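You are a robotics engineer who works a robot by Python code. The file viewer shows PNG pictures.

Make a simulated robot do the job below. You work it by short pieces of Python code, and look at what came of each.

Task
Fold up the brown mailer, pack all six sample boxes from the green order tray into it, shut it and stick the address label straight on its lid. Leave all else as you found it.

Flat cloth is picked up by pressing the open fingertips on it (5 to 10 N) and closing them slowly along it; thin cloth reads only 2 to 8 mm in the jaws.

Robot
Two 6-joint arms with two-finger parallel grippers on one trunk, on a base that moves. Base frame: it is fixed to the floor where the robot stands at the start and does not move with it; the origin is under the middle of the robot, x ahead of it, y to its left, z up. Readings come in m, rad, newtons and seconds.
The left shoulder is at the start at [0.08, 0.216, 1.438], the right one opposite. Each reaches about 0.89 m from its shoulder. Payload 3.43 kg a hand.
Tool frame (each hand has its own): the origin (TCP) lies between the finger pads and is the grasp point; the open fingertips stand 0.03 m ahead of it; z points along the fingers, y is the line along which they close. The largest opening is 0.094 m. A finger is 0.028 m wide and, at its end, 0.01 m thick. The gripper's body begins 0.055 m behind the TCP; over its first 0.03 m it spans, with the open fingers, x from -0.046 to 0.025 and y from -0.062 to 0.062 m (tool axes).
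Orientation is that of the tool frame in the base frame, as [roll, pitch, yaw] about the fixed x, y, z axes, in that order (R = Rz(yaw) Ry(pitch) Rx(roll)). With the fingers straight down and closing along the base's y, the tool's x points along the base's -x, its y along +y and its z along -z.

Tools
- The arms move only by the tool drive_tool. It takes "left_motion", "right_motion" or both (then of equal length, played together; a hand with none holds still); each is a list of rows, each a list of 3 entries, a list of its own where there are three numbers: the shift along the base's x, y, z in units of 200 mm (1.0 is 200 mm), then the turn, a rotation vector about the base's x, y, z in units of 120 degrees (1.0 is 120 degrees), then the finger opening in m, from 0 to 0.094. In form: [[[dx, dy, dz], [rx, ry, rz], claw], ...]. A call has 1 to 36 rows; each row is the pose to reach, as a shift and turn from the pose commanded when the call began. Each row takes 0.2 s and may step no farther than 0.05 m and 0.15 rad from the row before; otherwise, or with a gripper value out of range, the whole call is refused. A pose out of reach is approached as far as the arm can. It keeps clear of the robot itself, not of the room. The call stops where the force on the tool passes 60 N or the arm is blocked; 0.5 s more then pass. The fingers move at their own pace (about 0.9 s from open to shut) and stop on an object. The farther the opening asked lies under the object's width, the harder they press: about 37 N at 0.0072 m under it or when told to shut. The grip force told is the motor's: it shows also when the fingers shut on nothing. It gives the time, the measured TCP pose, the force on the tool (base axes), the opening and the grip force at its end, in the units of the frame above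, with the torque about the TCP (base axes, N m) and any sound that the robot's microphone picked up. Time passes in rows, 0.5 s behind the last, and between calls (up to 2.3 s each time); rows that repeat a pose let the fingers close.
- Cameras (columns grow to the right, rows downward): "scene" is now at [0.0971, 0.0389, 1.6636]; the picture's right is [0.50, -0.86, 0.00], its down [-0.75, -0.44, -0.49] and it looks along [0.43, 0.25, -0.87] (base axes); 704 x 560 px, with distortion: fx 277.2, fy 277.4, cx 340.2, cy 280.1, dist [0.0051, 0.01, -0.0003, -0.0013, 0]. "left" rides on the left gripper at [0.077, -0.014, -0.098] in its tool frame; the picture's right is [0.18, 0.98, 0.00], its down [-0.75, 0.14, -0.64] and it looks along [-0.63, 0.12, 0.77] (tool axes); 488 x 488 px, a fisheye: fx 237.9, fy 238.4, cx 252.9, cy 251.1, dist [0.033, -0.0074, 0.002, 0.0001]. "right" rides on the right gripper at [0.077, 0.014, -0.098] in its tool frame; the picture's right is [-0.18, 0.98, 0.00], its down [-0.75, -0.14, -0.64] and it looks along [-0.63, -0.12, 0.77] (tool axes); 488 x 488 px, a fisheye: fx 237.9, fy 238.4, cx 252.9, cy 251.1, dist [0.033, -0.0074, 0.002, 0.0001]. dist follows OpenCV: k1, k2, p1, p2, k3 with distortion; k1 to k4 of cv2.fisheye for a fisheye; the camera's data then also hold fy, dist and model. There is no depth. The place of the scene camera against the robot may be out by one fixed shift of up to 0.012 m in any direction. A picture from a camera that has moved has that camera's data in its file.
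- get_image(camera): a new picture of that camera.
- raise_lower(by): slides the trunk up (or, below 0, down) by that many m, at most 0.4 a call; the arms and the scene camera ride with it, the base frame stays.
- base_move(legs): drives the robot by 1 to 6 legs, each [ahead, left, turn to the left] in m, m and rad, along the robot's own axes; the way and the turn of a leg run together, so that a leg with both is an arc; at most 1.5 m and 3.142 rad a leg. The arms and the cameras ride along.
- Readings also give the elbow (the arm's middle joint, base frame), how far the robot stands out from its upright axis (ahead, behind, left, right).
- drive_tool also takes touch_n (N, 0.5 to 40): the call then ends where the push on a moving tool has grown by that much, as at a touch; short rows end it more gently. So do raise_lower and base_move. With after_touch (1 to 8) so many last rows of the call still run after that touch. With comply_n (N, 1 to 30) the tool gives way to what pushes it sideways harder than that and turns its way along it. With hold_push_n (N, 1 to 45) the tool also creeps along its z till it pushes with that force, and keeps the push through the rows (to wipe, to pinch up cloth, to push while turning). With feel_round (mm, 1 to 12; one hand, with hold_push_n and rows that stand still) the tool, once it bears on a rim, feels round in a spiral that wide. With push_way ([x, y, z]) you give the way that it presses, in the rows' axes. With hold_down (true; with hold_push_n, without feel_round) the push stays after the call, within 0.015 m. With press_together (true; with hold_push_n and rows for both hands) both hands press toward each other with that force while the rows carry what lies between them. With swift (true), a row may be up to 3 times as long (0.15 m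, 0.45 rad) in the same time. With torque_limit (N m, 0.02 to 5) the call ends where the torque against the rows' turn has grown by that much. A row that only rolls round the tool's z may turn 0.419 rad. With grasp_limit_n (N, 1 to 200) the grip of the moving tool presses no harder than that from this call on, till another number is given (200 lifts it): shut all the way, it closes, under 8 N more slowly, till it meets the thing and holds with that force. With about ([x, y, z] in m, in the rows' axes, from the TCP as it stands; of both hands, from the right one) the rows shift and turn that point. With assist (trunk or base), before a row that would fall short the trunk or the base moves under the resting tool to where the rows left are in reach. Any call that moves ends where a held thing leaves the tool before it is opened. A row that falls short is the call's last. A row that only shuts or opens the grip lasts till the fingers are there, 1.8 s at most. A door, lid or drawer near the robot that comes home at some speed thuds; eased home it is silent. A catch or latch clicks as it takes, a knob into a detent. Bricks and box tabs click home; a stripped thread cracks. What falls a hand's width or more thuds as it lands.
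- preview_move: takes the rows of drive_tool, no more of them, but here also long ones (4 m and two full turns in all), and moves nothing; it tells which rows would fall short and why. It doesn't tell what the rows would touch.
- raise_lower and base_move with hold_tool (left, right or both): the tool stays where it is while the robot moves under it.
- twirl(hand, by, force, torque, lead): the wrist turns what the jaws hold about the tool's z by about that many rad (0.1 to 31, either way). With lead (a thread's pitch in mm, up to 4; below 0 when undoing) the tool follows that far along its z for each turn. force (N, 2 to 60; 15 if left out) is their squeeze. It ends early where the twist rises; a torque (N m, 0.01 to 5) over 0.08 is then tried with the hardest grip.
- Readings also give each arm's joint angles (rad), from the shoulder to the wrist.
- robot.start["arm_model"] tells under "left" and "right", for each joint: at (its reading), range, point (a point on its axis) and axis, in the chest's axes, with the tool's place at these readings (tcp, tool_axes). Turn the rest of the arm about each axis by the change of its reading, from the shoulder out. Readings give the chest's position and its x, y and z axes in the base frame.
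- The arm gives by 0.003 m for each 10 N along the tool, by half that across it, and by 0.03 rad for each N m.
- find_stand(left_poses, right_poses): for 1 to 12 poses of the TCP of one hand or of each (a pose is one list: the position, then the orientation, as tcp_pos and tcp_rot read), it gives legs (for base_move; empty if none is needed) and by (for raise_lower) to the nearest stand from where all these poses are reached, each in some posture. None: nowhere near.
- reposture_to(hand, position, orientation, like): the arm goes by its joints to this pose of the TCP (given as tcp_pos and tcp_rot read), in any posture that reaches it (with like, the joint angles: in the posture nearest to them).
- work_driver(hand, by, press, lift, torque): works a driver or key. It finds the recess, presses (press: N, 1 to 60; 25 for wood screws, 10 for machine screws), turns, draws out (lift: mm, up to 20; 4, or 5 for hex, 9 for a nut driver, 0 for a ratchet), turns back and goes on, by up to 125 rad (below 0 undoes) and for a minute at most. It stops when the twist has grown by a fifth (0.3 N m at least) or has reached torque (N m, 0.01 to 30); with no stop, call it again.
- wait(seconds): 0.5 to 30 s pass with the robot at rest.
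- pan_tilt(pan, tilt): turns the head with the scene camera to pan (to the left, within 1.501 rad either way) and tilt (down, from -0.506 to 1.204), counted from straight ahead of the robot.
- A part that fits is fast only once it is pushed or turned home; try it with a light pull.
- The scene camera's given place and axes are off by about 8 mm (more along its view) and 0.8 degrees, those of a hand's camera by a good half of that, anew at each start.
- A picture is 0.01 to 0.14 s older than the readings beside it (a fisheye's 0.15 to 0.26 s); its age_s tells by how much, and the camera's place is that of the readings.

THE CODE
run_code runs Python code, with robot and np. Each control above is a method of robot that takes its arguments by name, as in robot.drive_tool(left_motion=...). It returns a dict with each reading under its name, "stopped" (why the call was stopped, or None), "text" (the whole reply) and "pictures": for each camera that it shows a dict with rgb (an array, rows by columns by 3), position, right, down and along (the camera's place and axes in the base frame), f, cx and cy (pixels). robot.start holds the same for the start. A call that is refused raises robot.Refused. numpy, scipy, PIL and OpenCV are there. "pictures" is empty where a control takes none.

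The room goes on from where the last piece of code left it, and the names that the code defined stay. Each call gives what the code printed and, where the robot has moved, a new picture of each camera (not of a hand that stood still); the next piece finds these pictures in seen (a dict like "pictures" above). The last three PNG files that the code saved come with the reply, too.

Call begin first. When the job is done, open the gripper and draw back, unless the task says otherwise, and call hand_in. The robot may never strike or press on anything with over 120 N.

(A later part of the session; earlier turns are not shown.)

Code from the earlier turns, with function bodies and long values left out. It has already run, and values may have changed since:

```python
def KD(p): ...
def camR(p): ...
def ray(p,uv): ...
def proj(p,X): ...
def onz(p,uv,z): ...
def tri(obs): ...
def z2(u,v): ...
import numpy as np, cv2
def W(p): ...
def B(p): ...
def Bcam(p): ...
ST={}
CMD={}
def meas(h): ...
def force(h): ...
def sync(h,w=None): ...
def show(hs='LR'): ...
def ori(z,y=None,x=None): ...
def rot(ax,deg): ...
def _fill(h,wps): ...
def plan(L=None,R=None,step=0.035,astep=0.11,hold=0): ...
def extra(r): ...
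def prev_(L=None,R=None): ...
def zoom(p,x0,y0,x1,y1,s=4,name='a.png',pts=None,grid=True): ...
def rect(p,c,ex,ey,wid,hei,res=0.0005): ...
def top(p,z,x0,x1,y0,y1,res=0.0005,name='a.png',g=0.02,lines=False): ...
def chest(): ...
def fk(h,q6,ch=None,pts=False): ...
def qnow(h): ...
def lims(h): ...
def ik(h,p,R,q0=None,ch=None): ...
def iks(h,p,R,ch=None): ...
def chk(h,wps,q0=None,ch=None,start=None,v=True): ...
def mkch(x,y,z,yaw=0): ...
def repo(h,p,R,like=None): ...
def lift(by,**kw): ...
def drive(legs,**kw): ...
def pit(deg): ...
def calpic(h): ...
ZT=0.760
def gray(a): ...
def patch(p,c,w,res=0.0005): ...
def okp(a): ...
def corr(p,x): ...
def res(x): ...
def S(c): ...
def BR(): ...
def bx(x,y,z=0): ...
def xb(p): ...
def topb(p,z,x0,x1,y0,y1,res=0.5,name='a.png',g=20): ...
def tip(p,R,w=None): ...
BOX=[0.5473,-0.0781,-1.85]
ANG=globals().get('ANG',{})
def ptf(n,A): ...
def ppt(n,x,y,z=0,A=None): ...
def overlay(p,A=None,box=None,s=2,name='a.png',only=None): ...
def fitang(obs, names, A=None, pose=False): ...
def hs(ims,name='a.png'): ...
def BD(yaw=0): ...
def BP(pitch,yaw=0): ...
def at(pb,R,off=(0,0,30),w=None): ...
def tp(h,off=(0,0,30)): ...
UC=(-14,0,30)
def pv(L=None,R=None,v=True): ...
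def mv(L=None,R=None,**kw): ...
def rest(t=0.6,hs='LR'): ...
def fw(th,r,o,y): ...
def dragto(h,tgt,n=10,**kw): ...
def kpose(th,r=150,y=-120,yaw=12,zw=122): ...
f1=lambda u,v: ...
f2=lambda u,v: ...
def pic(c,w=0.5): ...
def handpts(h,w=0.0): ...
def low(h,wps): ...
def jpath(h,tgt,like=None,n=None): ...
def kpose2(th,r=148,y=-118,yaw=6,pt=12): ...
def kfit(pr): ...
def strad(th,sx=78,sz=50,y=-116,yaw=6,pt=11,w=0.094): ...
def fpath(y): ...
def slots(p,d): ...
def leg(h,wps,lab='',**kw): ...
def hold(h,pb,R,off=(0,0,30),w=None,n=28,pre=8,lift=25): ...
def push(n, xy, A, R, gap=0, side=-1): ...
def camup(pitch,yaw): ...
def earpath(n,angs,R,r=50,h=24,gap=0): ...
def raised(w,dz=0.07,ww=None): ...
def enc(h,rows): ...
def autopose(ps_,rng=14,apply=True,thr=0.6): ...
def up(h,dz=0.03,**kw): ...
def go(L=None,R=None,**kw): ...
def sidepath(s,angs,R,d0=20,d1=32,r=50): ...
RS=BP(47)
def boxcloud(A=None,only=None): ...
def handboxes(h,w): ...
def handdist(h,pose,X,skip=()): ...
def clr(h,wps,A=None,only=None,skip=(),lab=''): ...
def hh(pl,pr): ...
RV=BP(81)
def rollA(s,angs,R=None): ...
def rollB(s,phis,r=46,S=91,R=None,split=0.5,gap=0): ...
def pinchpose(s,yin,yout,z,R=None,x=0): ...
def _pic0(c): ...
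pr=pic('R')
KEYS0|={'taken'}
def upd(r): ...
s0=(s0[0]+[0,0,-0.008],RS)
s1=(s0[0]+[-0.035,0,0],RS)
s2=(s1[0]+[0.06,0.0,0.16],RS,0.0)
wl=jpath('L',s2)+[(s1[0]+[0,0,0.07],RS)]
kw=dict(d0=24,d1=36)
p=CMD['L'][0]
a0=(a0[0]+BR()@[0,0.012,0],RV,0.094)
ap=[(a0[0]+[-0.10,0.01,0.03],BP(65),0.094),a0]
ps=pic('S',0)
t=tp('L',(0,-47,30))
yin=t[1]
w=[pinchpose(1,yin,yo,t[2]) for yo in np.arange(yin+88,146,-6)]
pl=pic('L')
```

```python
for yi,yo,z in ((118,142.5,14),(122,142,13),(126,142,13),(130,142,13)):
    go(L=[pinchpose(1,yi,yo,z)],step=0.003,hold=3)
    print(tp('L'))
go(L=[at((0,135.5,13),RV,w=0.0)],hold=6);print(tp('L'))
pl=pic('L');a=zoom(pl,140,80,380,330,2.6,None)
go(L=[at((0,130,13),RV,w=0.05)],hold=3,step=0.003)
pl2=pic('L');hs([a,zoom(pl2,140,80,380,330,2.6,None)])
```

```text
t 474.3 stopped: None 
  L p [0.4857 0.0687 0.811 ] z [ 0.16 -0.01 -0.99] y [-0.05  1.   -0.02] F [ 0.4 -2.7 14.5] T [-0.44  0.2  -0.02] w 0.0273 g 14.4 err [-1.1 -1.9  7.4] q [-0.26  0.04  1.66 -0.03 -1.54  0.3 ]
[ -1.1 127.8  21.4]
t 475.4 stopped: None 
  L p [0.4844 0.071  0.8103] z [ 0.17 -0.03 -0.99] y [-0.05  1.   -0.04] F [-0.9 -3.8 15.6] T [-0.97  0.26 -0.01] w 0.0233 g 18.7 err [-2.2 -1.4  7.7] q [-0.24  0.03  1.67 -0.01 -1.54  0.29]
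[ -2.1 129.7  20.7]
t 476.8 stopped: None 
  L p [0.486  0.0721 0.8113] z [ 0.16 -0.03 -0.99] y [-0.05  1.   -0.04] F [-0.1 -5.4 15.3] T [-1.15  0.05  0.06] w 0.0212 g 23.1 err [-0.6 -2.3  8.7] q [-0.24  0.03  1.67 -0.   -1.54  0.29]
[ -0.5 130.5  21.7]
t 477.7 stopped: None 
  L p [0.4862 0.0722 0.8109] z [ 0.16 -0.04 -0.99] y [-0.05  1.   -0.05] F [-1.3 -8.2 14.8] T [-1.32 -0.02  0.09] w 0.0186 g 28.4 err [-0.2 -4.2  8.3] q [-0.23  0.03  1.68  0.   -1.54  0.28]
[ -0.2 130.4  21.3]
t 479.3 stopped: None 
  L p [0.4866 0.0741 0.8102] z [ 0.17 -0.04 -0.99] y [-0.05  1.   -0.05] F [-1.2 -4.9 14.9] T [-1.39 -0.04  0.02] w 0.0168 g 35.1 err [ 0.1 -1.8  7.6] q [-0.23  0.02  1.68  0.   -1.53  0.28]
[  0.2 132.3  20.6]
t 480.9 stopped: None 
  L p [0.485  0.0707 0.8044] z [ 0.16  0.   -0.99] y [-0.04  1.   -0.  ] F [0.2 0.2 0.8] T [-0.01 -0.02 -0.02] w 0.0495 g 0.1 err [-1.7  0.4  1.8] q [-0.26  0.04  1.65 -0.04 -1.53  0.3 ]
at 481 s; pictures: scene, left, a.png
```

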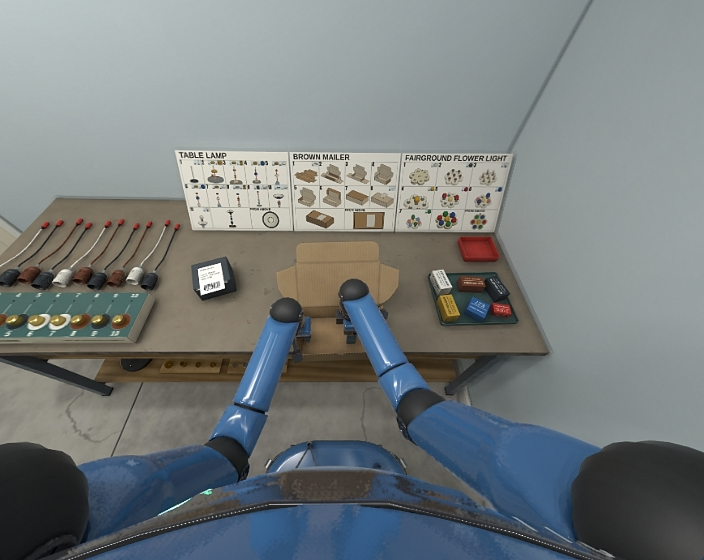

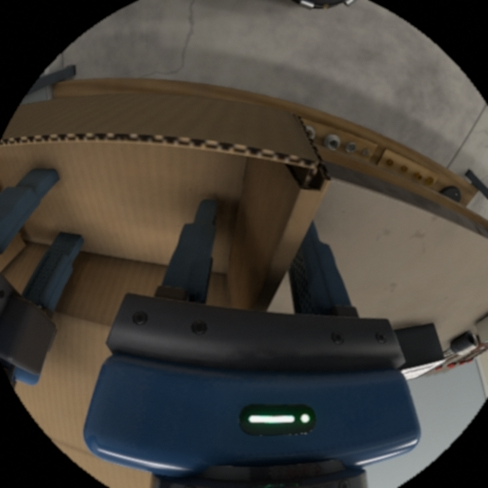

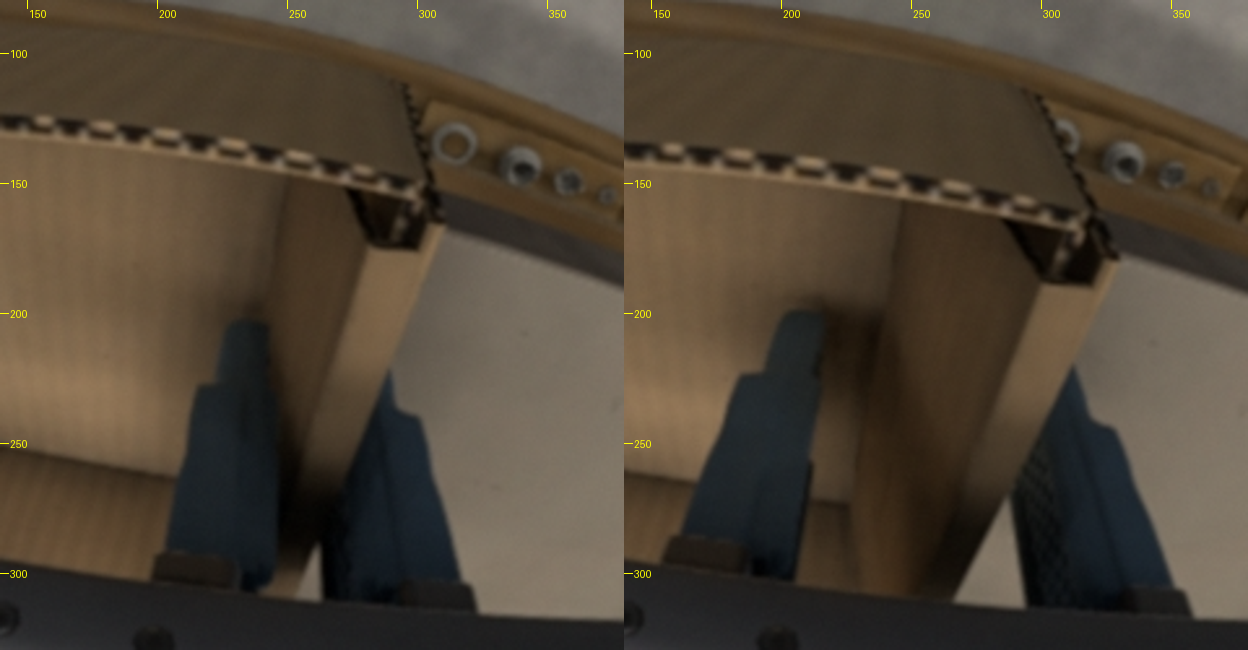

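```python
print([xb(x).round(1) for x in onz(pl2,[(246,160),(236,220),(227,273)],ZT+0.003)])
go(L=[at((0,131,13),RV,w=0.026)],hold=3,step=0.003)
go(L=[at((0,134,14),RV,w=0.012),at((0,135.5,15),RV,w=0.0)],step=0.002,hold=6);print(tp('L'))
pl=pic('L');a=zoom(pl,140,80,380,330,2.6,None);show('L')
go(L=[at((0,130,15),RV,w=0.05)],hold=3,step=0.003)
pl2=pic('L');hs([a,zoom(pl2,140,80,380,330,2.6,None)])
```

```text
[array([-40.5, 117.7,   3. ]), array([  7. , 117.9,   3. ]), array([ 71.7, 117.5,   3. ])]
t 482.3 stopped: None 
  L p [0.485  0.0723 0.8048] z [ 0.16  0.   -0.99] y [-0.04  1.   -0.  ] F [-0.1  0.1  0.1] T [ 0.   -0.02 -0.02] w 0.0256 g 0.1 err [-1.7  0.9  2.2] q [-0.26  0.03  1.66 -0.04 -1.53  0.3 ]
t 484.2 stopped: None 
  L p [0.4859 0.0757 0.8051] z [ 0.16 -0.01 -0.99] y [-0.05  1.   -0.01] F [-2.6 -2.8 -0.5] T [-0.41 -0.2  -0.06] w 0.0141 g 33.1 err [-0.6 -0.1  0.5] q [-0.25  0.03  1.66 -0.04 -1.53  0.29]
[ -0.4 135.   15.5]
t 484.8 stopped: None 
  L p [0.4858 0.0761 0.8052] z [ 0.16 -0.   -0.99] y [-0.05  1.   -0.01] F [-1.3 -1.   0.6] T [-0.28 -0.17 -0.08] w 0.0134 g 30.7 err [-0.7  0.2  0.6] q [-0.25  0.03  1.66 -0.04 -1.53  0.29]
t 485.9 stopped: None 
  L p [0.487  0.0717 0.8065] z [ 0.16  0.01 -0.99] y [-0.04  1.    0.  ] F [-0.8  1.   0.9] T [ 0.04 -0.01  0.04] w 0.0502 g 0.1 err [0.3 1.3 1.9] q [-0.26  0.04  1.66 -0.05 -1.54  0.3 ]
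at 486 s; pictures: scene, a.png
```

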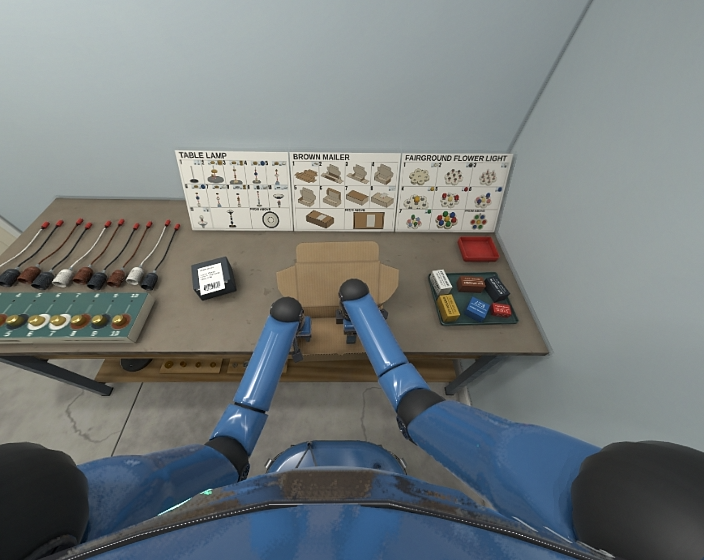

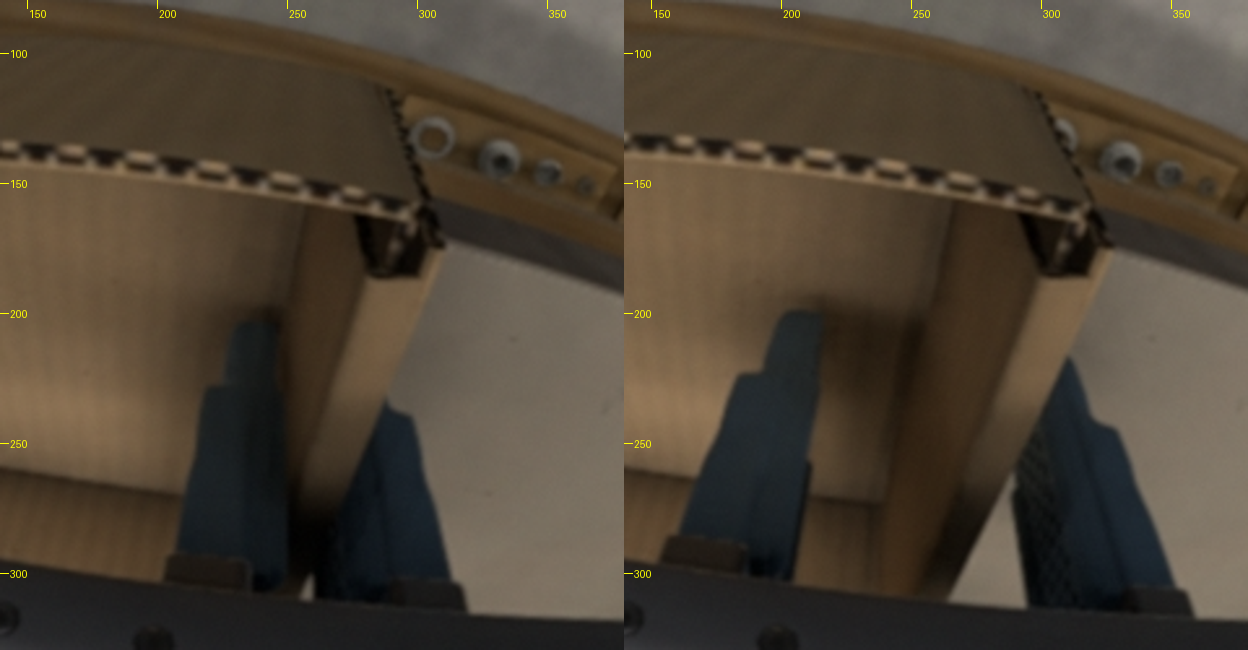

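```python
print([xb(x).round(1) for x in onz(pl2,[(265.5,160),(251,220),(239.5,273)],ZT+0.003)])
go(L=[at((0,136,58),RV,w=0.03)],quiet=True)
go(L=[at((0,136,58),RV,w=0.0)],hold=7);print(tp('L'))
rest(1.0,'L')
go(L=[at((0,136,58),RV,w=0.03)],hold=3,quiet=True)
go(L=[at((0,135,9),RV,w=0.03)],quiet=True,step=0.015,hold=1)
go(L=[at((0,135.5,9),RV,w=0.0)],hold=7);print(tp('L'))
for i in range(3): rest(1.5,'L')
pl=pic('L');zoom(pl,140,80,380,330,3)
```

```text
[array([-41.4, 129.7,   3. ]), array([  7. , 129.3,   3. ]), array([ 72.4, 129.6,   3. ])]
t 489.6 stopped: None 
  L p [0.4849 0.0773 0.8489] z [ 0.16  0.01 -0.99] y [-0.04  1.   -0.  ] F [-0.8 -0.7 -0.1] T [-0.01  0.01 -0.06] w 0.0081 g 36.7 err [-1.5  0.9  1.3] q [-0.25  0.04  1.79 -0.04 -1.67  0.28]
[ -1.3 136.9  59.3]
t 490.6 stopped: None 
  L p [0.4849 0.0773 0.8489] z [ 0.16  0.01 -0.99] y [-0.04  1.    0.  ] F [-2.  -0.1 -0.1] T [ 0.04 -0.02 -0.08] w 0.0081 g 36.6 err [-1.5  0.9  1.3] q [-0.25  0.04  1.79 -0.04 -1.67  0.28]
t 495.3 stopped: None 
  L p [0.4848 0.076  0.8007] z [ 0.16  0.01 -0.99] y [-0.04  1.    0.  ] F [1.1 0.8 1.7] T [ 0.    1.08 -0.05] w 0.0126 g 36.7 err [-1.7  0.1  2.1] q [-0.25  0.03  1.64 -0.04 -1.52  0.29]
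[ -1.6 135.7  11.1]
t 496.8 stopped: None 
  L p [0.4848 0.076  0.8008] z [ 0.16  0.01 -0.99] y [-0.04  1.    0.  ] F [1.2 0.9 0.9] T [-0.    1.02 -0.05] w 0.0126 g 36.9 err [-1.7  0.1  2.2] q [-0.25  0.03  1.64 -0.04 -1.52  0.29]
t 498.3 stopped: None 
  L p [0.4849 0.076  0.8008] z [ 0.16  0.01 -0.99] y [-0.04  1.    0.  ] F [-4.4  1.1 -0.1] T [ 0.05 -1.03 -0.02] w 0.0126 g 37.0 err [-1.6  0.1  2.2] q [-0.25  0.03  1.64 -0.04 -1.52  0.29]
t 499.8 stopped: None 
  L p [0.4849 0.076  0.8008] z [ 0.16  0.01 -0.99] y [-0.04  1.    0.  ] F [1.5 0.6 0.2] T [ 0.04  1.04 -0.12] w 0.0126 g 37.3 err [-1.6  0.1  2.2] q [-0.25  0.03  1.64 -0.04 -1.52  0.29]
at 500 s; pictures: scene, left, a.png
```

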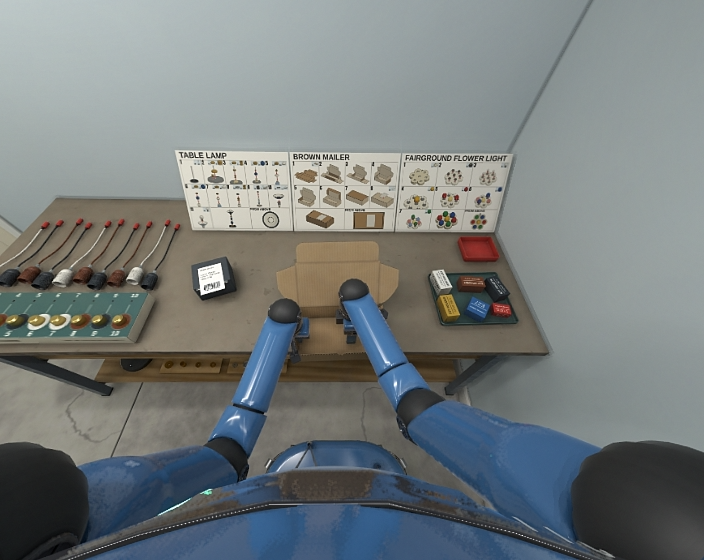

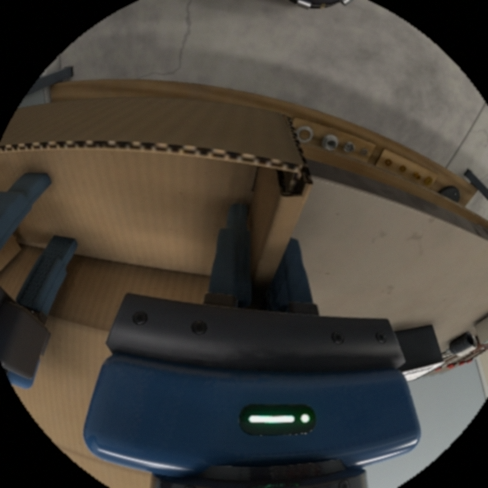

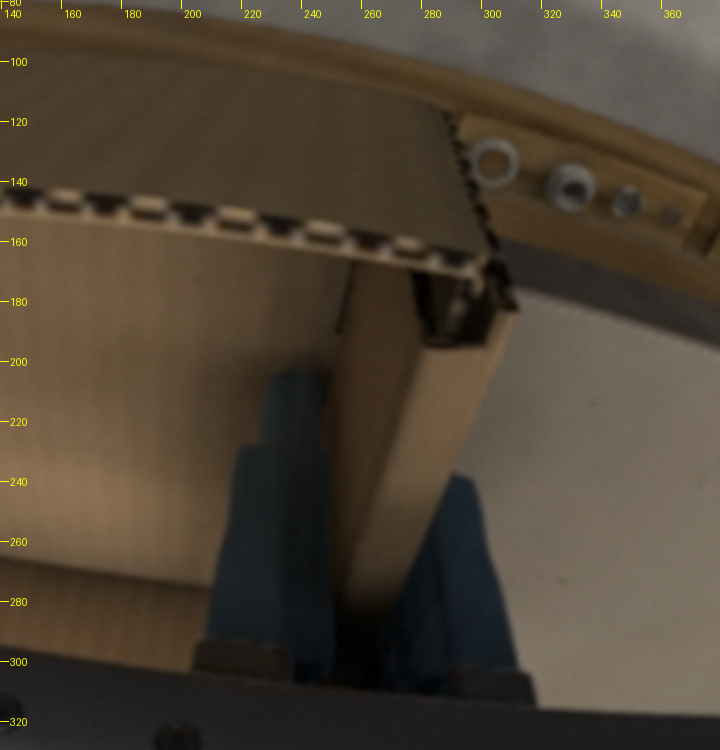

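```python
go(L=[at((0,135.5,10),RV,w=0.03)],hold=3,quiet=True)
go(L=[at((0,135.5,27),RV,w=0.03)],quiet=True,hold=1)
go(L=[at((0,136,27),RV,w=0.0)],hold=7);print(tp('L'));rest(1.0,'L')
pa=pic('L')
go(L=[at((0,132,27),RV,w=0.06)],hold=3,quiet=True)
RT=BR()@rot('x',8)@pit(81)
o=(0,-30,30)
print(BR().T@RT[:,2])
go(L=[at((0,120,10),RT,o,0.06)],quiet=True,step=0.01,hold=2);print(tp('L',o))
for y in (129,132,134.5):
    leg('L',[at((0,y,10),RT,o)],y,step=0.002);print('  ',tp('L',o))
pb=pic('L')
hs([zoom(pa,160,100,380,330,2.6,None),zoom(pb,120,100,380,330,2.6,None)])
```

```text
t 503.9 stopped: None 
  L p [0.4864 0.0767 0.8175] z [ 0.16  0.   -0.99] y [-0.04  1.   -0.  ] F [-0.6  0.2 -0.3] T [ 0.02 -0.5   0.01] w 0.0128 g 37.3 err [-0.   0.3  0.9] q [-0.25  0.03  1.7  -0.04 -1.57  0.29]
[  0.2 136.2  27.9]
t 504.9 stopped: None 
  L p [0.4864 0.0767 0.8175] z [ 0.16  0.01 -0.99] y [-0.04  1.   -0.  ] F [-0.8  0.7  1.6] T [ 0.07 -0.28  0.01] w 0.0128 g 37.3 err [-0.   0.3  0.9] q [-0.25  0.03  1.7  -0.04 -1.57  0.29]
[ 0.1564  0.1375 -0.9781]
[  0.3 120.4  11.9]
129 F [-0.1 -4.4 -0.3] err [-0.3 -0.4  1.2] other F [-0.7 -0.8 27.8]
   [ -0.1 128.3  11.5]
132 F [-0.2 -5.1 -0.9] err [ 0.3  0.  -0.1] other F [-0.9  0.1 27.5]
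   [  0.7 131.6  10.2]
134.5 F [ 0.4 -5.8 -0.5] err [-0.9 -1.3  1.7] other F [-1.  -0.8 28.5]
   [ -0.7 132.8  12. ]
at 512 s; pictures: scene, left, a.png
```

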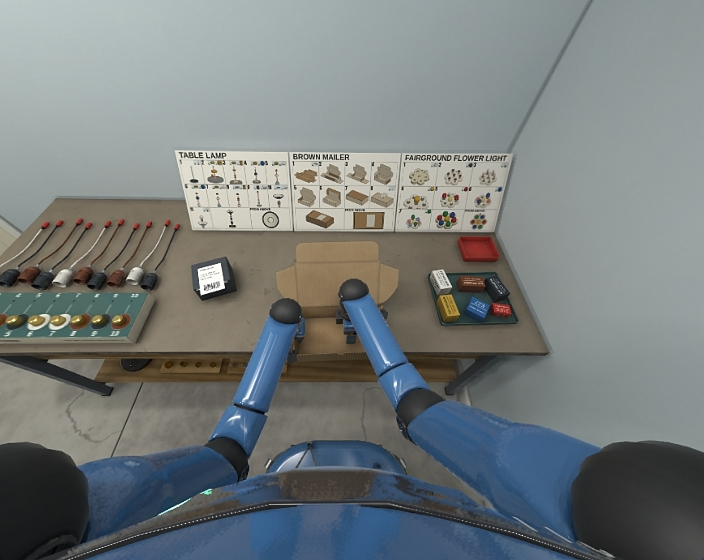

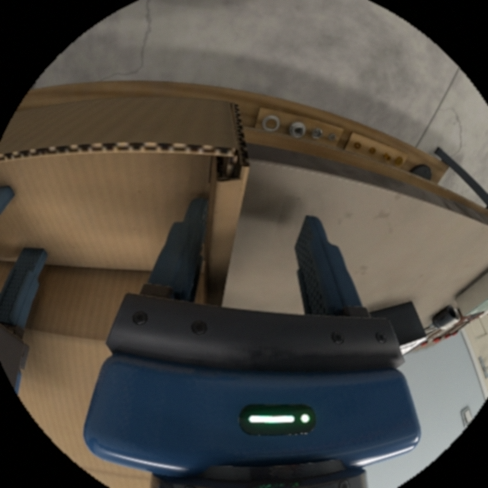

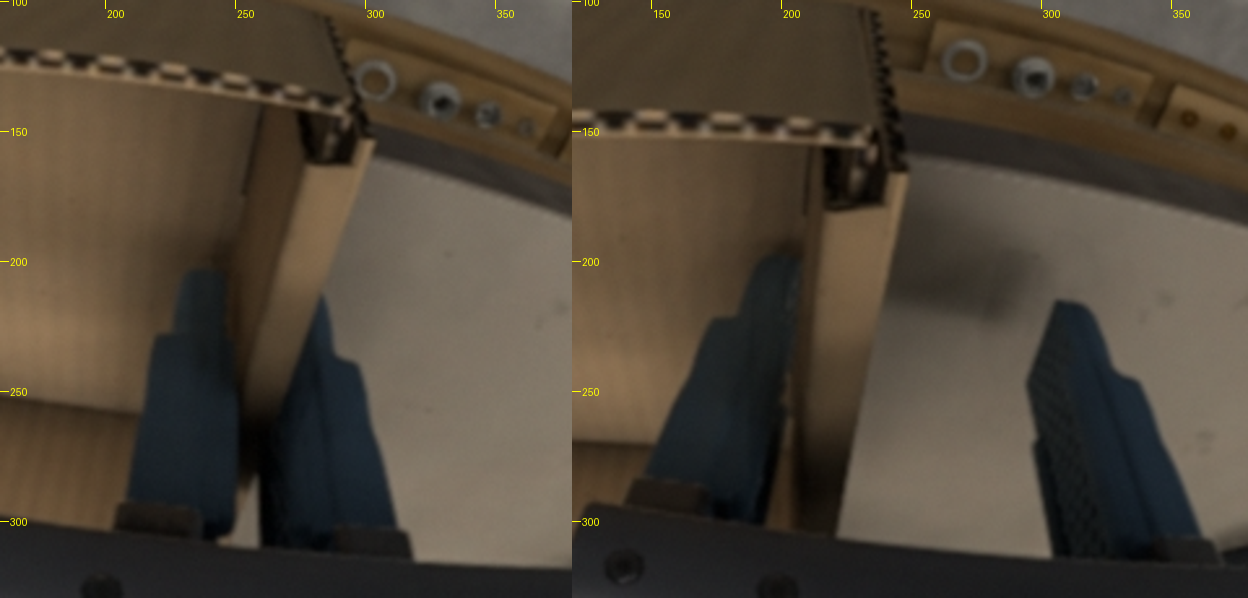

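```python
for y in (136.5,138.5,140.5):
    leg('L',[at((0,y,10),RT,o)],y,step=0.002);print('  ',tp('L',o))
    if abs(force('L')[1])>13: break
pa=pic('L')
leg('L',[at((0,112,12),RT,o)],'back',step=0.003)
pb=pic('L')
hs([zoom(pa,140,100,320,330,3.2,None),zoom(pb,140,100,320,330,3.2,None)])
```

```text
136.5 F [ -0.3 -10.3  -1.8] err [-0.9 -2.8  1.6] other F [-1.1  0.9 27.4]
   [ -0.7 133.3  12. ]
138.5 F [  0.6 -13.1  -1.8] err [ 0.5 -3.5  1.4] other F [-1.8  2.7 27. ]
   [  0.5 134.5  11.8]
back F [ 0.1 -0.2 -0.1] err [-0.3  1.2  1. ] other F [-1.9  0.5 26. ]
at 517 s; pictures: scene, left, a.png
```

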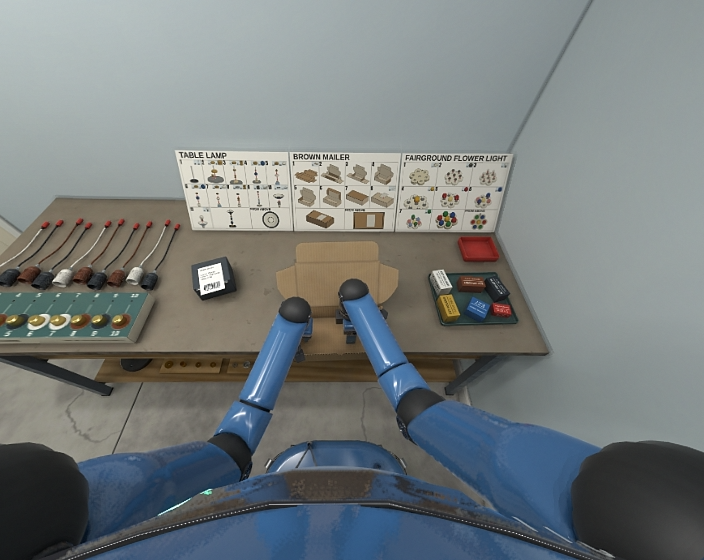

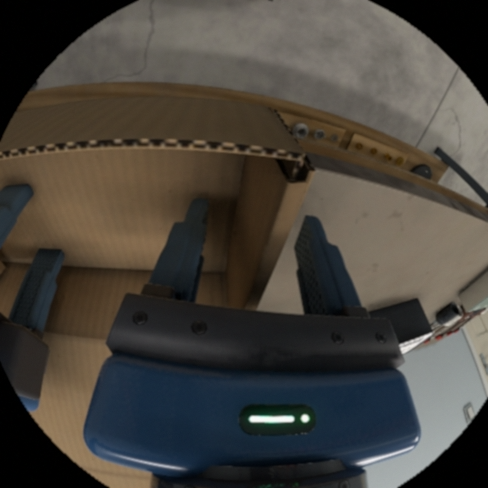

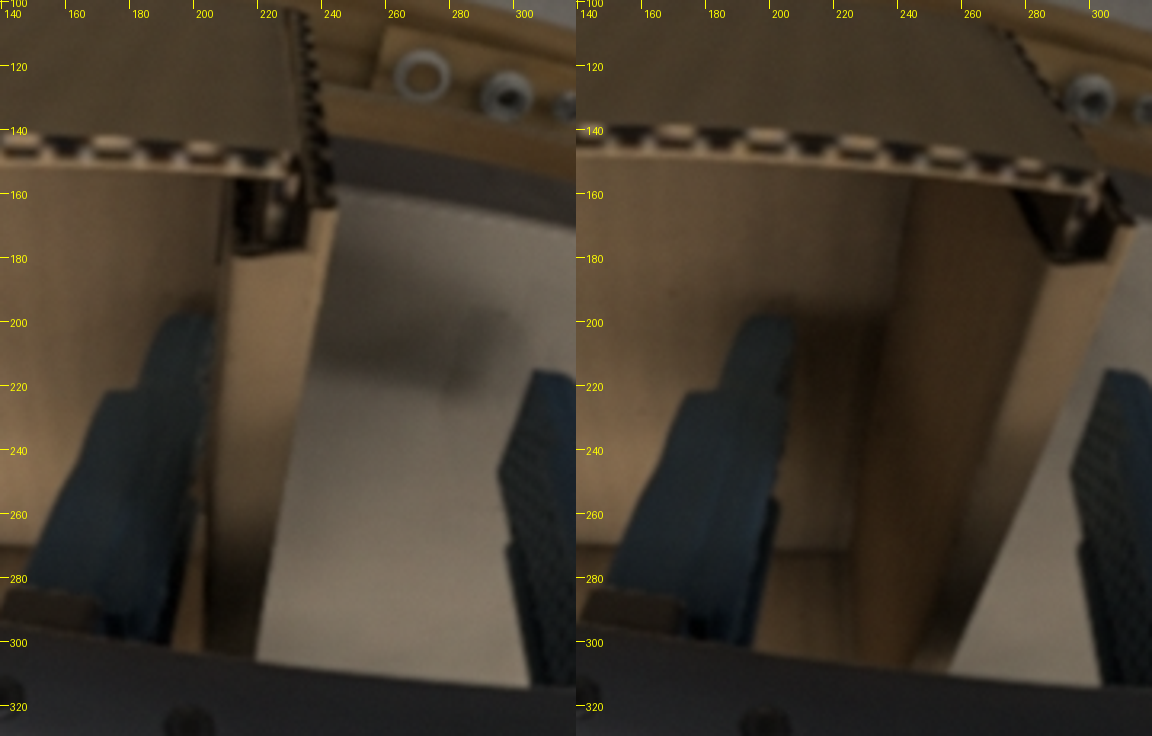

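```python
ANG.update(Sl=89,Bl=90,Il=89,Fel=90,Kel=90,F=87,K=88)
up('R',0.02,step=0.007)
RTr=BR()@rot('x',-8)@pit(81);o2=(0,30,30)
w=[at((15,-35,90),BD(90)),at((5,-80,95),BP(85,45)),at((0,-108,90),RTr,o2,0.06),at((0,-112,11),RTr,o2)]
print([hh(CMD['L'],_fill('R',w)[i]) for i in range(4)]);clr('R',w)
mv(R=w,quiet=True,step=0.025);sync('R');p0=pic('R')
go(L=[at((0,128,11),RT,o)],R=[at((0,-126,11),RTr,o2)],step=0.003,quiet=True)
for y in (131,134,137):
    go(L=[at((0,y,11),RT,o)],R=[at((0,-y,11),RTr,o2)],step=0.002,hold=3,quiet=True);print(y,force('L').round(1),force('R').round(1),tp('L',o),tp('R',o2))
    if abs(force('R')[1])>11: break
pa=pic('R')
go(L=[at((0,112,12),RT,o)],R=[at((0,-112,11),RTr,o2)],step=0.003,quiet=True)
pb=pic('R')
hs([zoom(p,170,100,350,330,2.6,None) for p in (p0,pa,pb)])
```

```text
resync R [ -0.6  -0.9 -12.6]
[(54.5, 'wrist'), (89.6, 'body'), (123.6, 'wrist'), (119.6, 'body')]
  clr  R 6.5 tip+ base row 44 / 45 | over bench minz 7
131 [ 0.7 -2.5 -0.8] [-0.4  3.2  0. ] [ -1.5 130.2  11.7] [   1.3 -130.7   11. ]
134 [ 0.8 -9.  -0.7] [-1.4  8.1 -0.2] [ -1.1 131.1  13.3] [   0.4 -132.2   11.7]
137 [  1.  -13.7   0.3] [-0.4 14.6  0. ] [ -1.5 132.1  13. ] [  -0.  -131.9    9.7]
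at 533 s; pictures: scene, right, a.png
```

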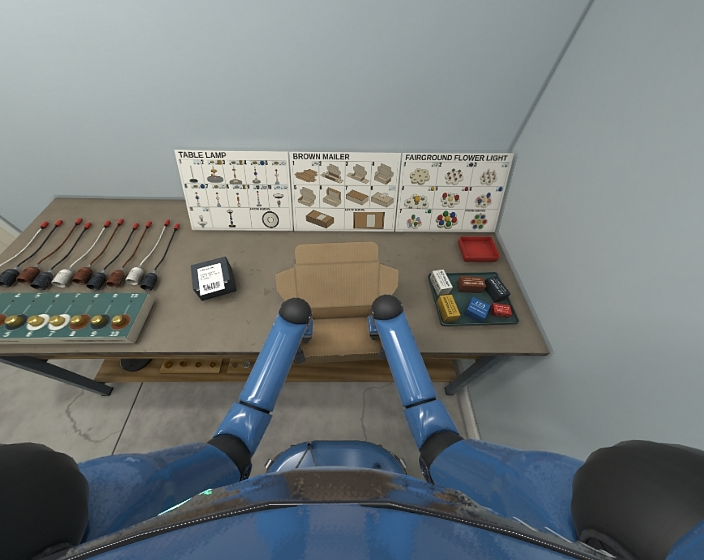

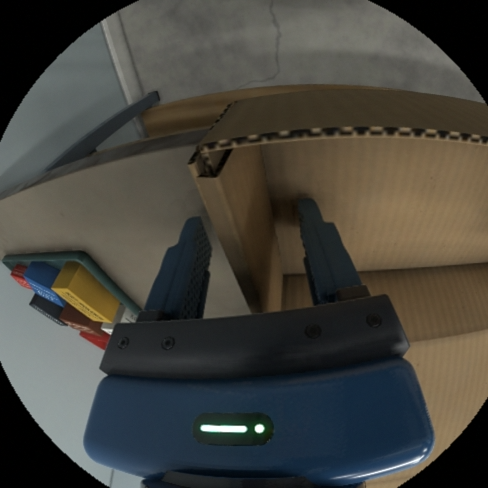

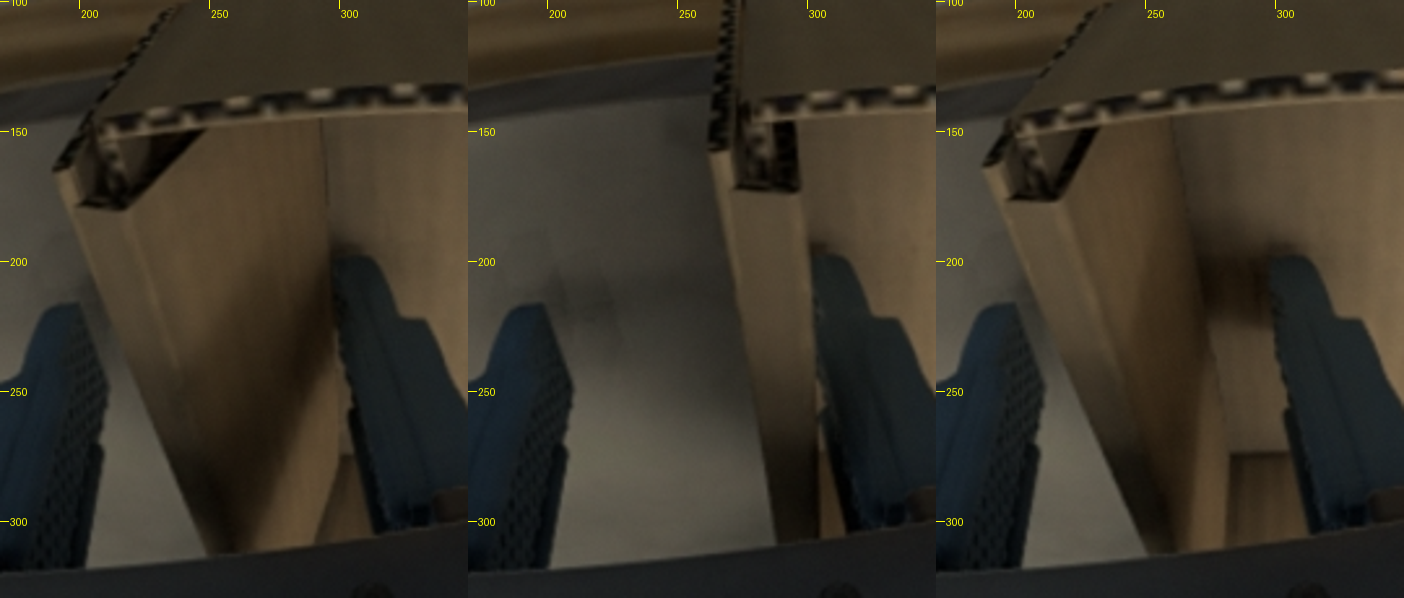

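```python
print([xb(x).round(1) for x in onz(p0,[(293,150),(296,190),(299,273)],ZT+0.003)]);print([xb(x).round(1) for x in onz(pb,[(261,150),(272,210),(281,273)],ZT+0.003)])
def both(y,z,**kw):
    go(L=[at((0,y,z),RT,o)],R=[at((0,-y,z),RTr,o2)],quiet=True,**kw);print(y,z,force('L').round(1),force('R').round(1),tp('L',o),tp('R',o2))
both(115,20,step=0.004);both(131,20,step=0.003);both(136,20,step=0.002,hold=3)
for z in (17,14,11,8): both(136,z,step=0.0015,hold=2)
pa=pic('R');pl=pic('L',0)
both(130,10,step=0.002);both(112,12,step=0.003)
pb=pic('R');pl2=pic('L',0)
hs([zoom(pb,170,100,350,330,2.6,None),zoom(pl2,140,100,320,330,2.6,None)])
```

```text
[array([ -43.9, -111.7,    3. ]), array([ -16.8, -112. ,    3. ]), array([  70.3, -113.6,    3. ])]
[array([ -45.4, -131.3,    3. ]), array([  -1.5, -131. ,    3. ]), array([  70.8, -131.7,    3. ])]
115 20 [-0.8  1.  -0.5] [ 0.1  0.2 -0.5] [ -1.6 115.6  20.7] [   0.1 -114.7   19.8]
131 20 [ 0.4 -2.  -0.8] [-0.5  2.1 -0.5] [ -0.6 130.   21.1] [  -0.5 -131.6   20.2]
136 20 [  1.4 -11.6  -0.3] [-0.6 12.2 -0.3] [ -0.2 132.3  22.3] [  -0.  -130.    20.3]
136 17 [  1.3 -12.6   3.3] [-2.  12.9  3.6] [ -1.4 131.8  21.5] [   0.  -130.2   20.1]
136 14 [  0.5 -13.    8.5] [-1.7 13.4  9.1] [ -1.4 131.6  21.4] [   1.3 -131.9   19.2]
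136 11 [  1.4 -11.6   8.7] [-1.5 11.8  9.5] [ -1.7 132.2  18.2] [   0.7 -131.7   16.9]
  ** heard click, click
  >> ['heard: click, click']
136 8 [  1.2 -11.2   8.3] [-1.7 13.3  9.5] [ -0.6 132.3  14.7] [   0.7 -131.    13.7]
130 10 [-0.4 -1.4  0.5] [-0.2  1.6  0.4] [ -0.3 129.5  11.8] [   1.2 -130.6   11.8]
112 12 [ 1.2  0.2 -0.4] [ 0.5  0.2 -0.1] [ -1.  112.2  12.7] [  -0.9 -111.1   13. ]
at 544 s; pictures: scene, a.png
```

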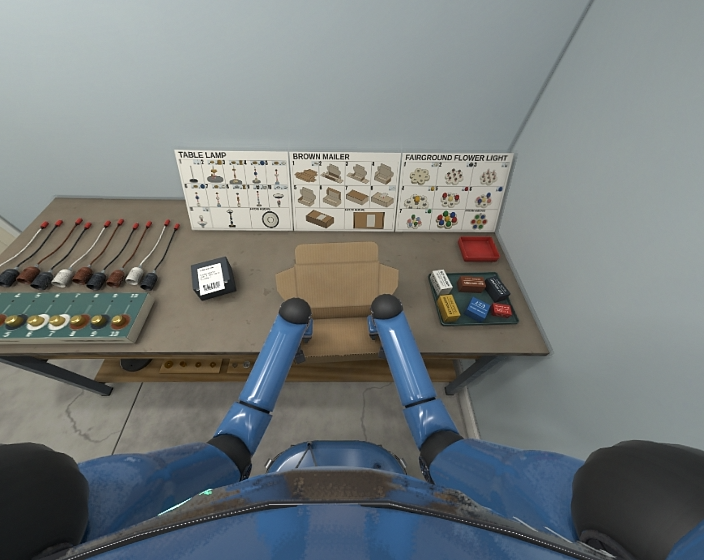

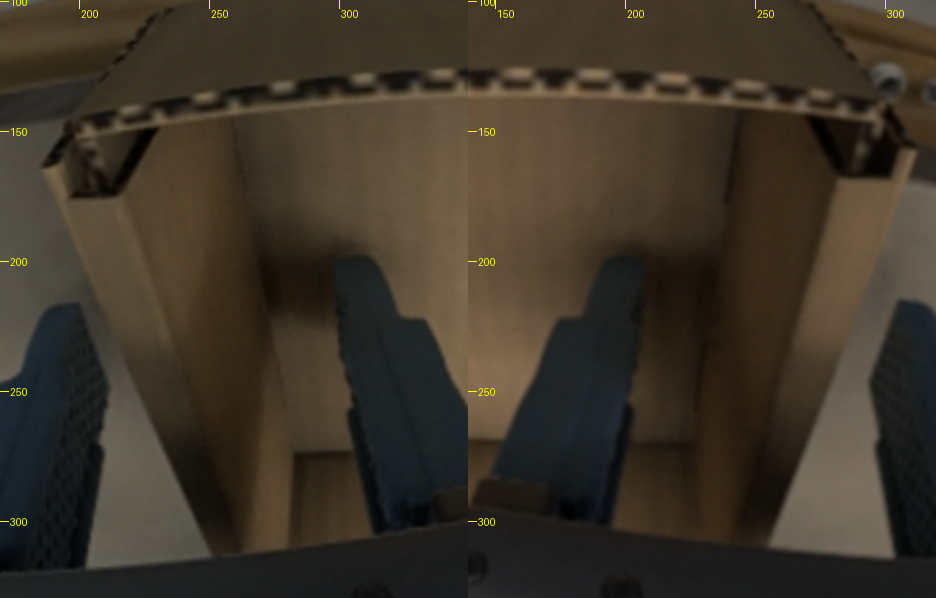

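```python
both(115,24,step=0.004);both(131,24,step=0.003);both(140,24,step=0.002,hold=3)
for z in (19,15,11,7): both(140,z,step=0.0015,hold=3)
both(130,11,step=0.002);both(112,12,step=0.003)
pb=pic('R');pl2=pic('L',0)
hs([zoom(pb,170,100,350,330,3.6,None),zoom(pl2,140,100,320,330,3.6,None)])
```

```text
115 24 [-0.4  0.5 -0.5] [ 0.1 -0.8  0. ] [ -1.1 115.9  25.7] [   0.4 -114.6   25.4]
131 24 [-0.4 -0.9  0.4] [ 1.2  0.8 -0.1] [ -0.5 131.6  25.1] [   0.7 -129.4   24. ]
140 24 [  2.1 -23.5   0.1] [-0.9 22.7 -0.2] [ -0.3 133.4  26.1] [  -0.4 -132.6   24.9]
  ** heard click, click
  >> ['heard: click, click']
140 19 [  2.1 -19.7   7. ] [-2.3 20.2  8.2] [ -1.1 133.2  25.5] [   0.2 -132.1   23.3]
140 15 [  1.1 -18.9  13.2] [-1.1 19.7 13.5] [ -0.9 132.3  24.2] [   0.1 -131.9   23. ]
140 11 [  1.9 -18.3  14.4] [-1.7 21.  13.5] [ -2.  132.3  22.3] [   0.1 -131.3   20. ]
  ** heard click, click
  >> ['heard: click, click']
140 7 [  1.6 -19.7  14. ] [-1.9 20.6 15.7] [ -0.8 132.6  17.9] [   0.2 -132.2   16.7]
130 11 [-0.5 -0.4  0.1] [-0.7  0.2  0. ] [ -1.  130.1  12.3] [   1.  -130.7   12.3]
112 12 [0.6 0.5 0.7] [0.7 0.4 0.4] [ -1.7 112.7  12.1] [   1.2 -111.6   13.3]
at 558 s; pictures: scene, a.png
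```

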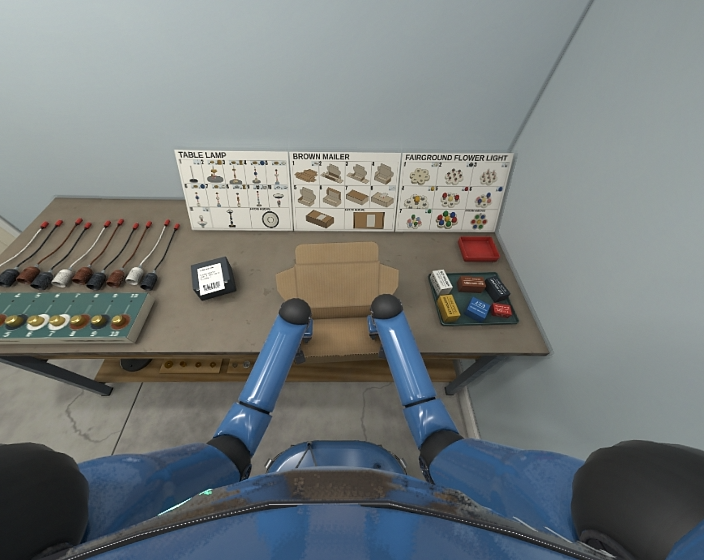

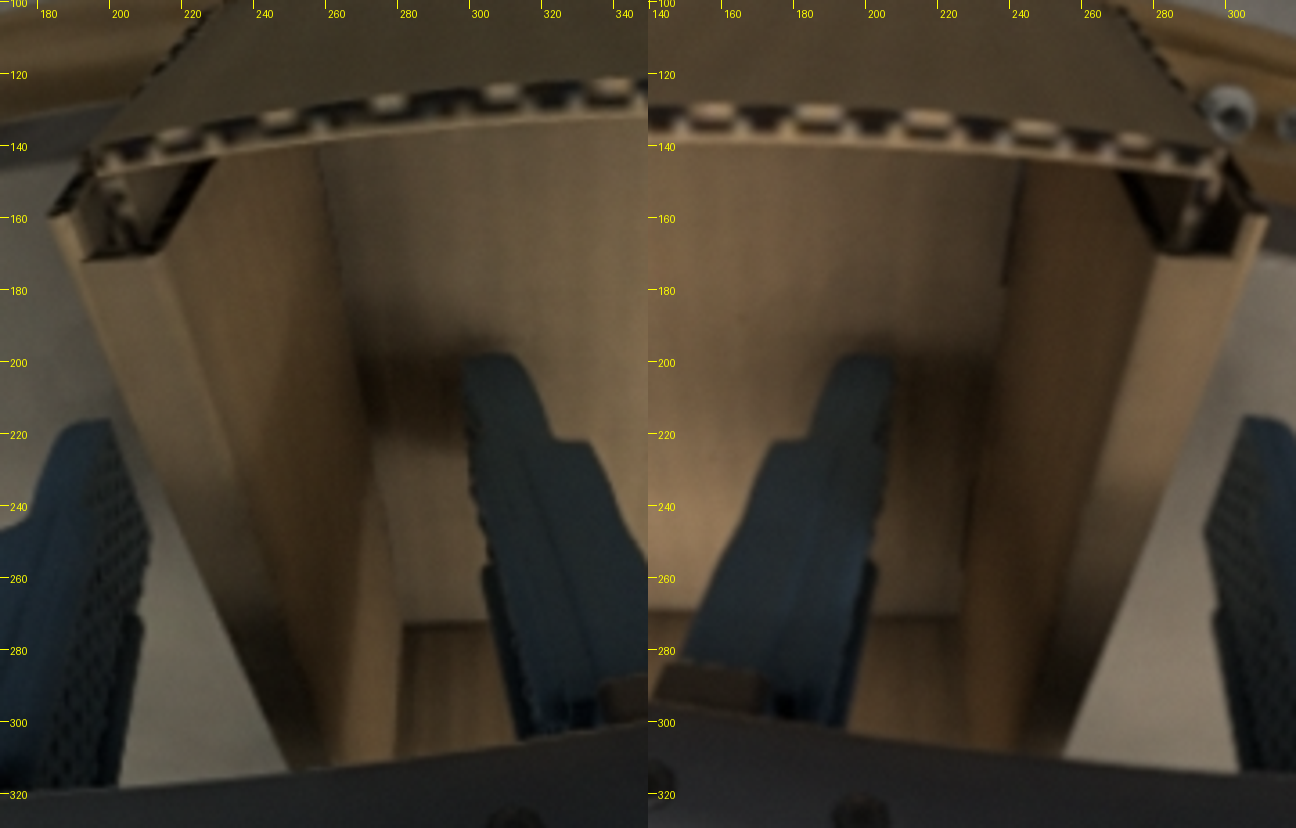

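```python
KEYS0|={'heard'}
rest(25,'')
pb2=pic('R');pl3=pic('L',0)
def one(side,y,z,**kw):
    zl,zr=(z,24) if side=='L' else (24,z)
    go(L=[at((0,y,zl),RT,o)],R=[at((0,-y,zr),RTr,o2)],quiet=True,**kw);print(side,y,z,force('L').round(1),force('R').round(1))
for side in 'LR':
    one(side,115,24,step=0.004);one(side,131,24,step=0.003);one(side,139,24,step=0.002,hold=3)
    for z in (20,16,12): one(side,139,z,step=0.0015,hold=3)
    one(side,130,13,step=0.002);one(side,112,13,step=0.003)
both(112,12,step=0.003)
pb3=pic('R');pl4=pic('L',0)
hs([zoom(pb2,240,130,300,290,5,None),zoom(pb3,240,130,300,290,5,None),zoom(pl3,205,130,265,290,5,None),zoom(pl4,205,130,265,290,5,None)])
```

```text
L 115 24 [-0.3  0.6 -0.2] [-0.3 -0.4  0.3]
L 131 24 [-0.4 -2.4 -0.6] [-0.6  1.9  0.1]
L 139 24 [  1.6 -19.4  -1.4] [-1.4 21.1 -0.9]
L 139 20 [  0.9 -19.5   4.8] [-2.9 20.4 -1.3]
L 139 16 [ -0.3 -18.9  11.7] [-1.5 20.4 -0.8]
L 139 12 [ -0.  -18.9  13.4] [-0.8 20.2 -1.3]
L 130 13 [ 1.  -0.7  0.3] [-0.2  1.1  0.4]
L 112 13 [ 0.2 -0.2 -0.3] [0.9 0.3 0.1]
R 115 24 [-0.4 -0.6  0.1] [-0.5  0.   0.7]
R 131 24 [ 0.2 -3.6 -1.5] [ 0.2  3.  -1.2]
R 139 24 [  1.6 -20.8  -0.3] [-1.4 19.4 -0.5]
R 139 20 [  1.  -20.4  -0.6] [-0.2 19.5  5.3]
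R 139 16 [  1.1 -19.8  -1. ] [-2.5 17.9 12.4]
R 139 12 [  2.  -20.   -0.8] [-3.8 17.5 13.1]
R 130 13 [-0.8  0.  -0.2] [1.  0.8 0.4]
R 112 13 [0.2 0.2 0. ] [-0.2 -0.5  0. ]
112 12 [-0.5  0.7 -0.5] [ 0.2 -0.5  0. ] [ -2.5 111.2  11.8] [   0.3 -113.2   12.3]
at 607 s; pictures: scene, a.png
```

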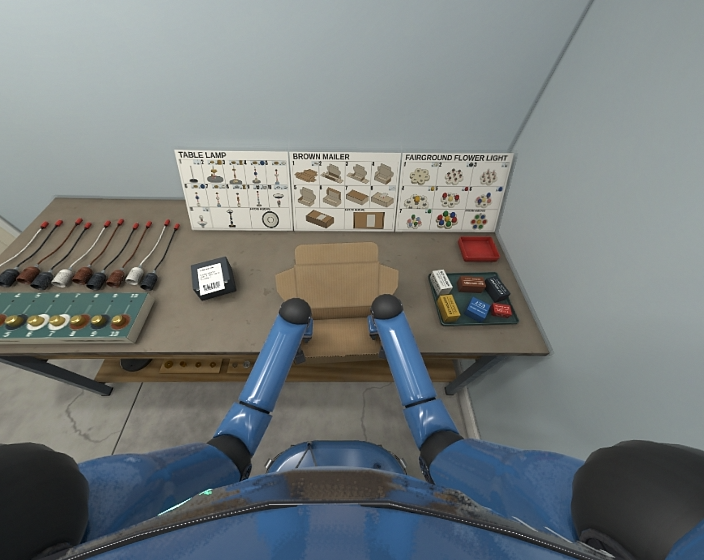

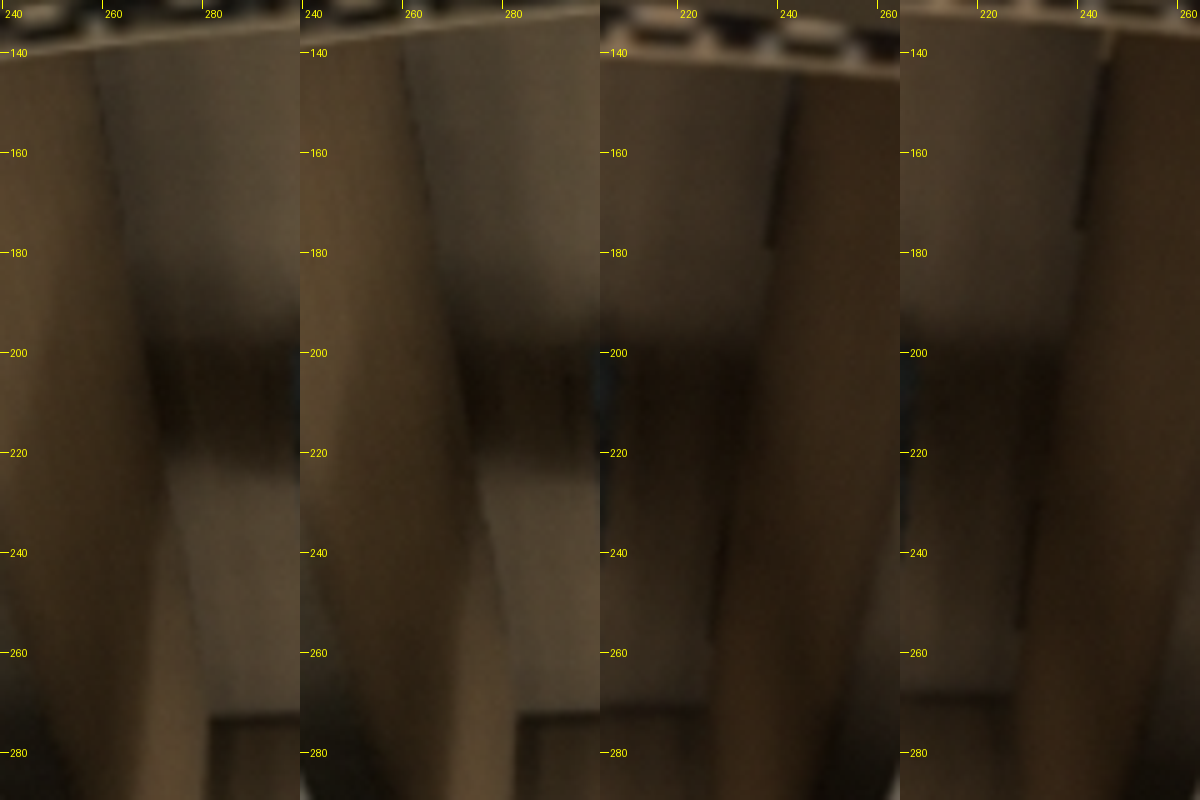

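```python
ol=(0,-34,30);orr=(0,34,30)
mv(L=[at((0,112,88),RT,o),at((10,130,88),RT,ol),at((10,130,80),RT,ol)],R=[at((0,-112,88),RTr,o2),at((10,-130,88),RTr,orr),at((10,-130,80),RTr,orr)],quiet=True)
for z in (72,68,64,61):
    go(L=[at((10,130,z),RT,ol)],R=[at((10,-130,z),RTr,orr)],step=0.002,hold=3,quiet=True);print(z,force('L').round(1),force('R').round(1),tp('L',ol),tp('R',orr))
    if max(force('L')[2],force('R')[2])>22: break
go(L=[at((10,130,95),RT,ol)],R=[at((10,-130,95),RTr,orr)],quiet=True,step=0.01)
mv(L=[at((0,70,110),BP(80,0),w=0.094)],R=[at((0,-150,120),BP(80,0),w=0.094)],quiet=True)
pl=pic('L');pr=pic('R',0)
hs([zoom(pr,140,40,488,300,2.2,None),zoom(pl,0,40,400,300,2.2,None)])
```

```text
72 [0.5 0.6 0.6] [-0.4 -0.   3.2] [  8.3 130.7  73.7] [  10.2 -129.7   74.1]
  >> ['heard: click, click']
68 [0.1 0.3 8.6] [ 0.3 -0.  10.8] [  9.  130.   72.6] [  10.7 -129.8   74.1]
64 [ 0.1  0.9 14.8] [ 0.7  0.8 17.2] [  9.  129.8  72.4] [  10.7 -129.    73.9]
61 [ 0.6  0.7 20.2] [-1.   0.5 19.7] [  7.9 129.7  73.6] [   9.9 -129.9   73. ]
at 616 s; pictures: scene, right, left, a.png
```

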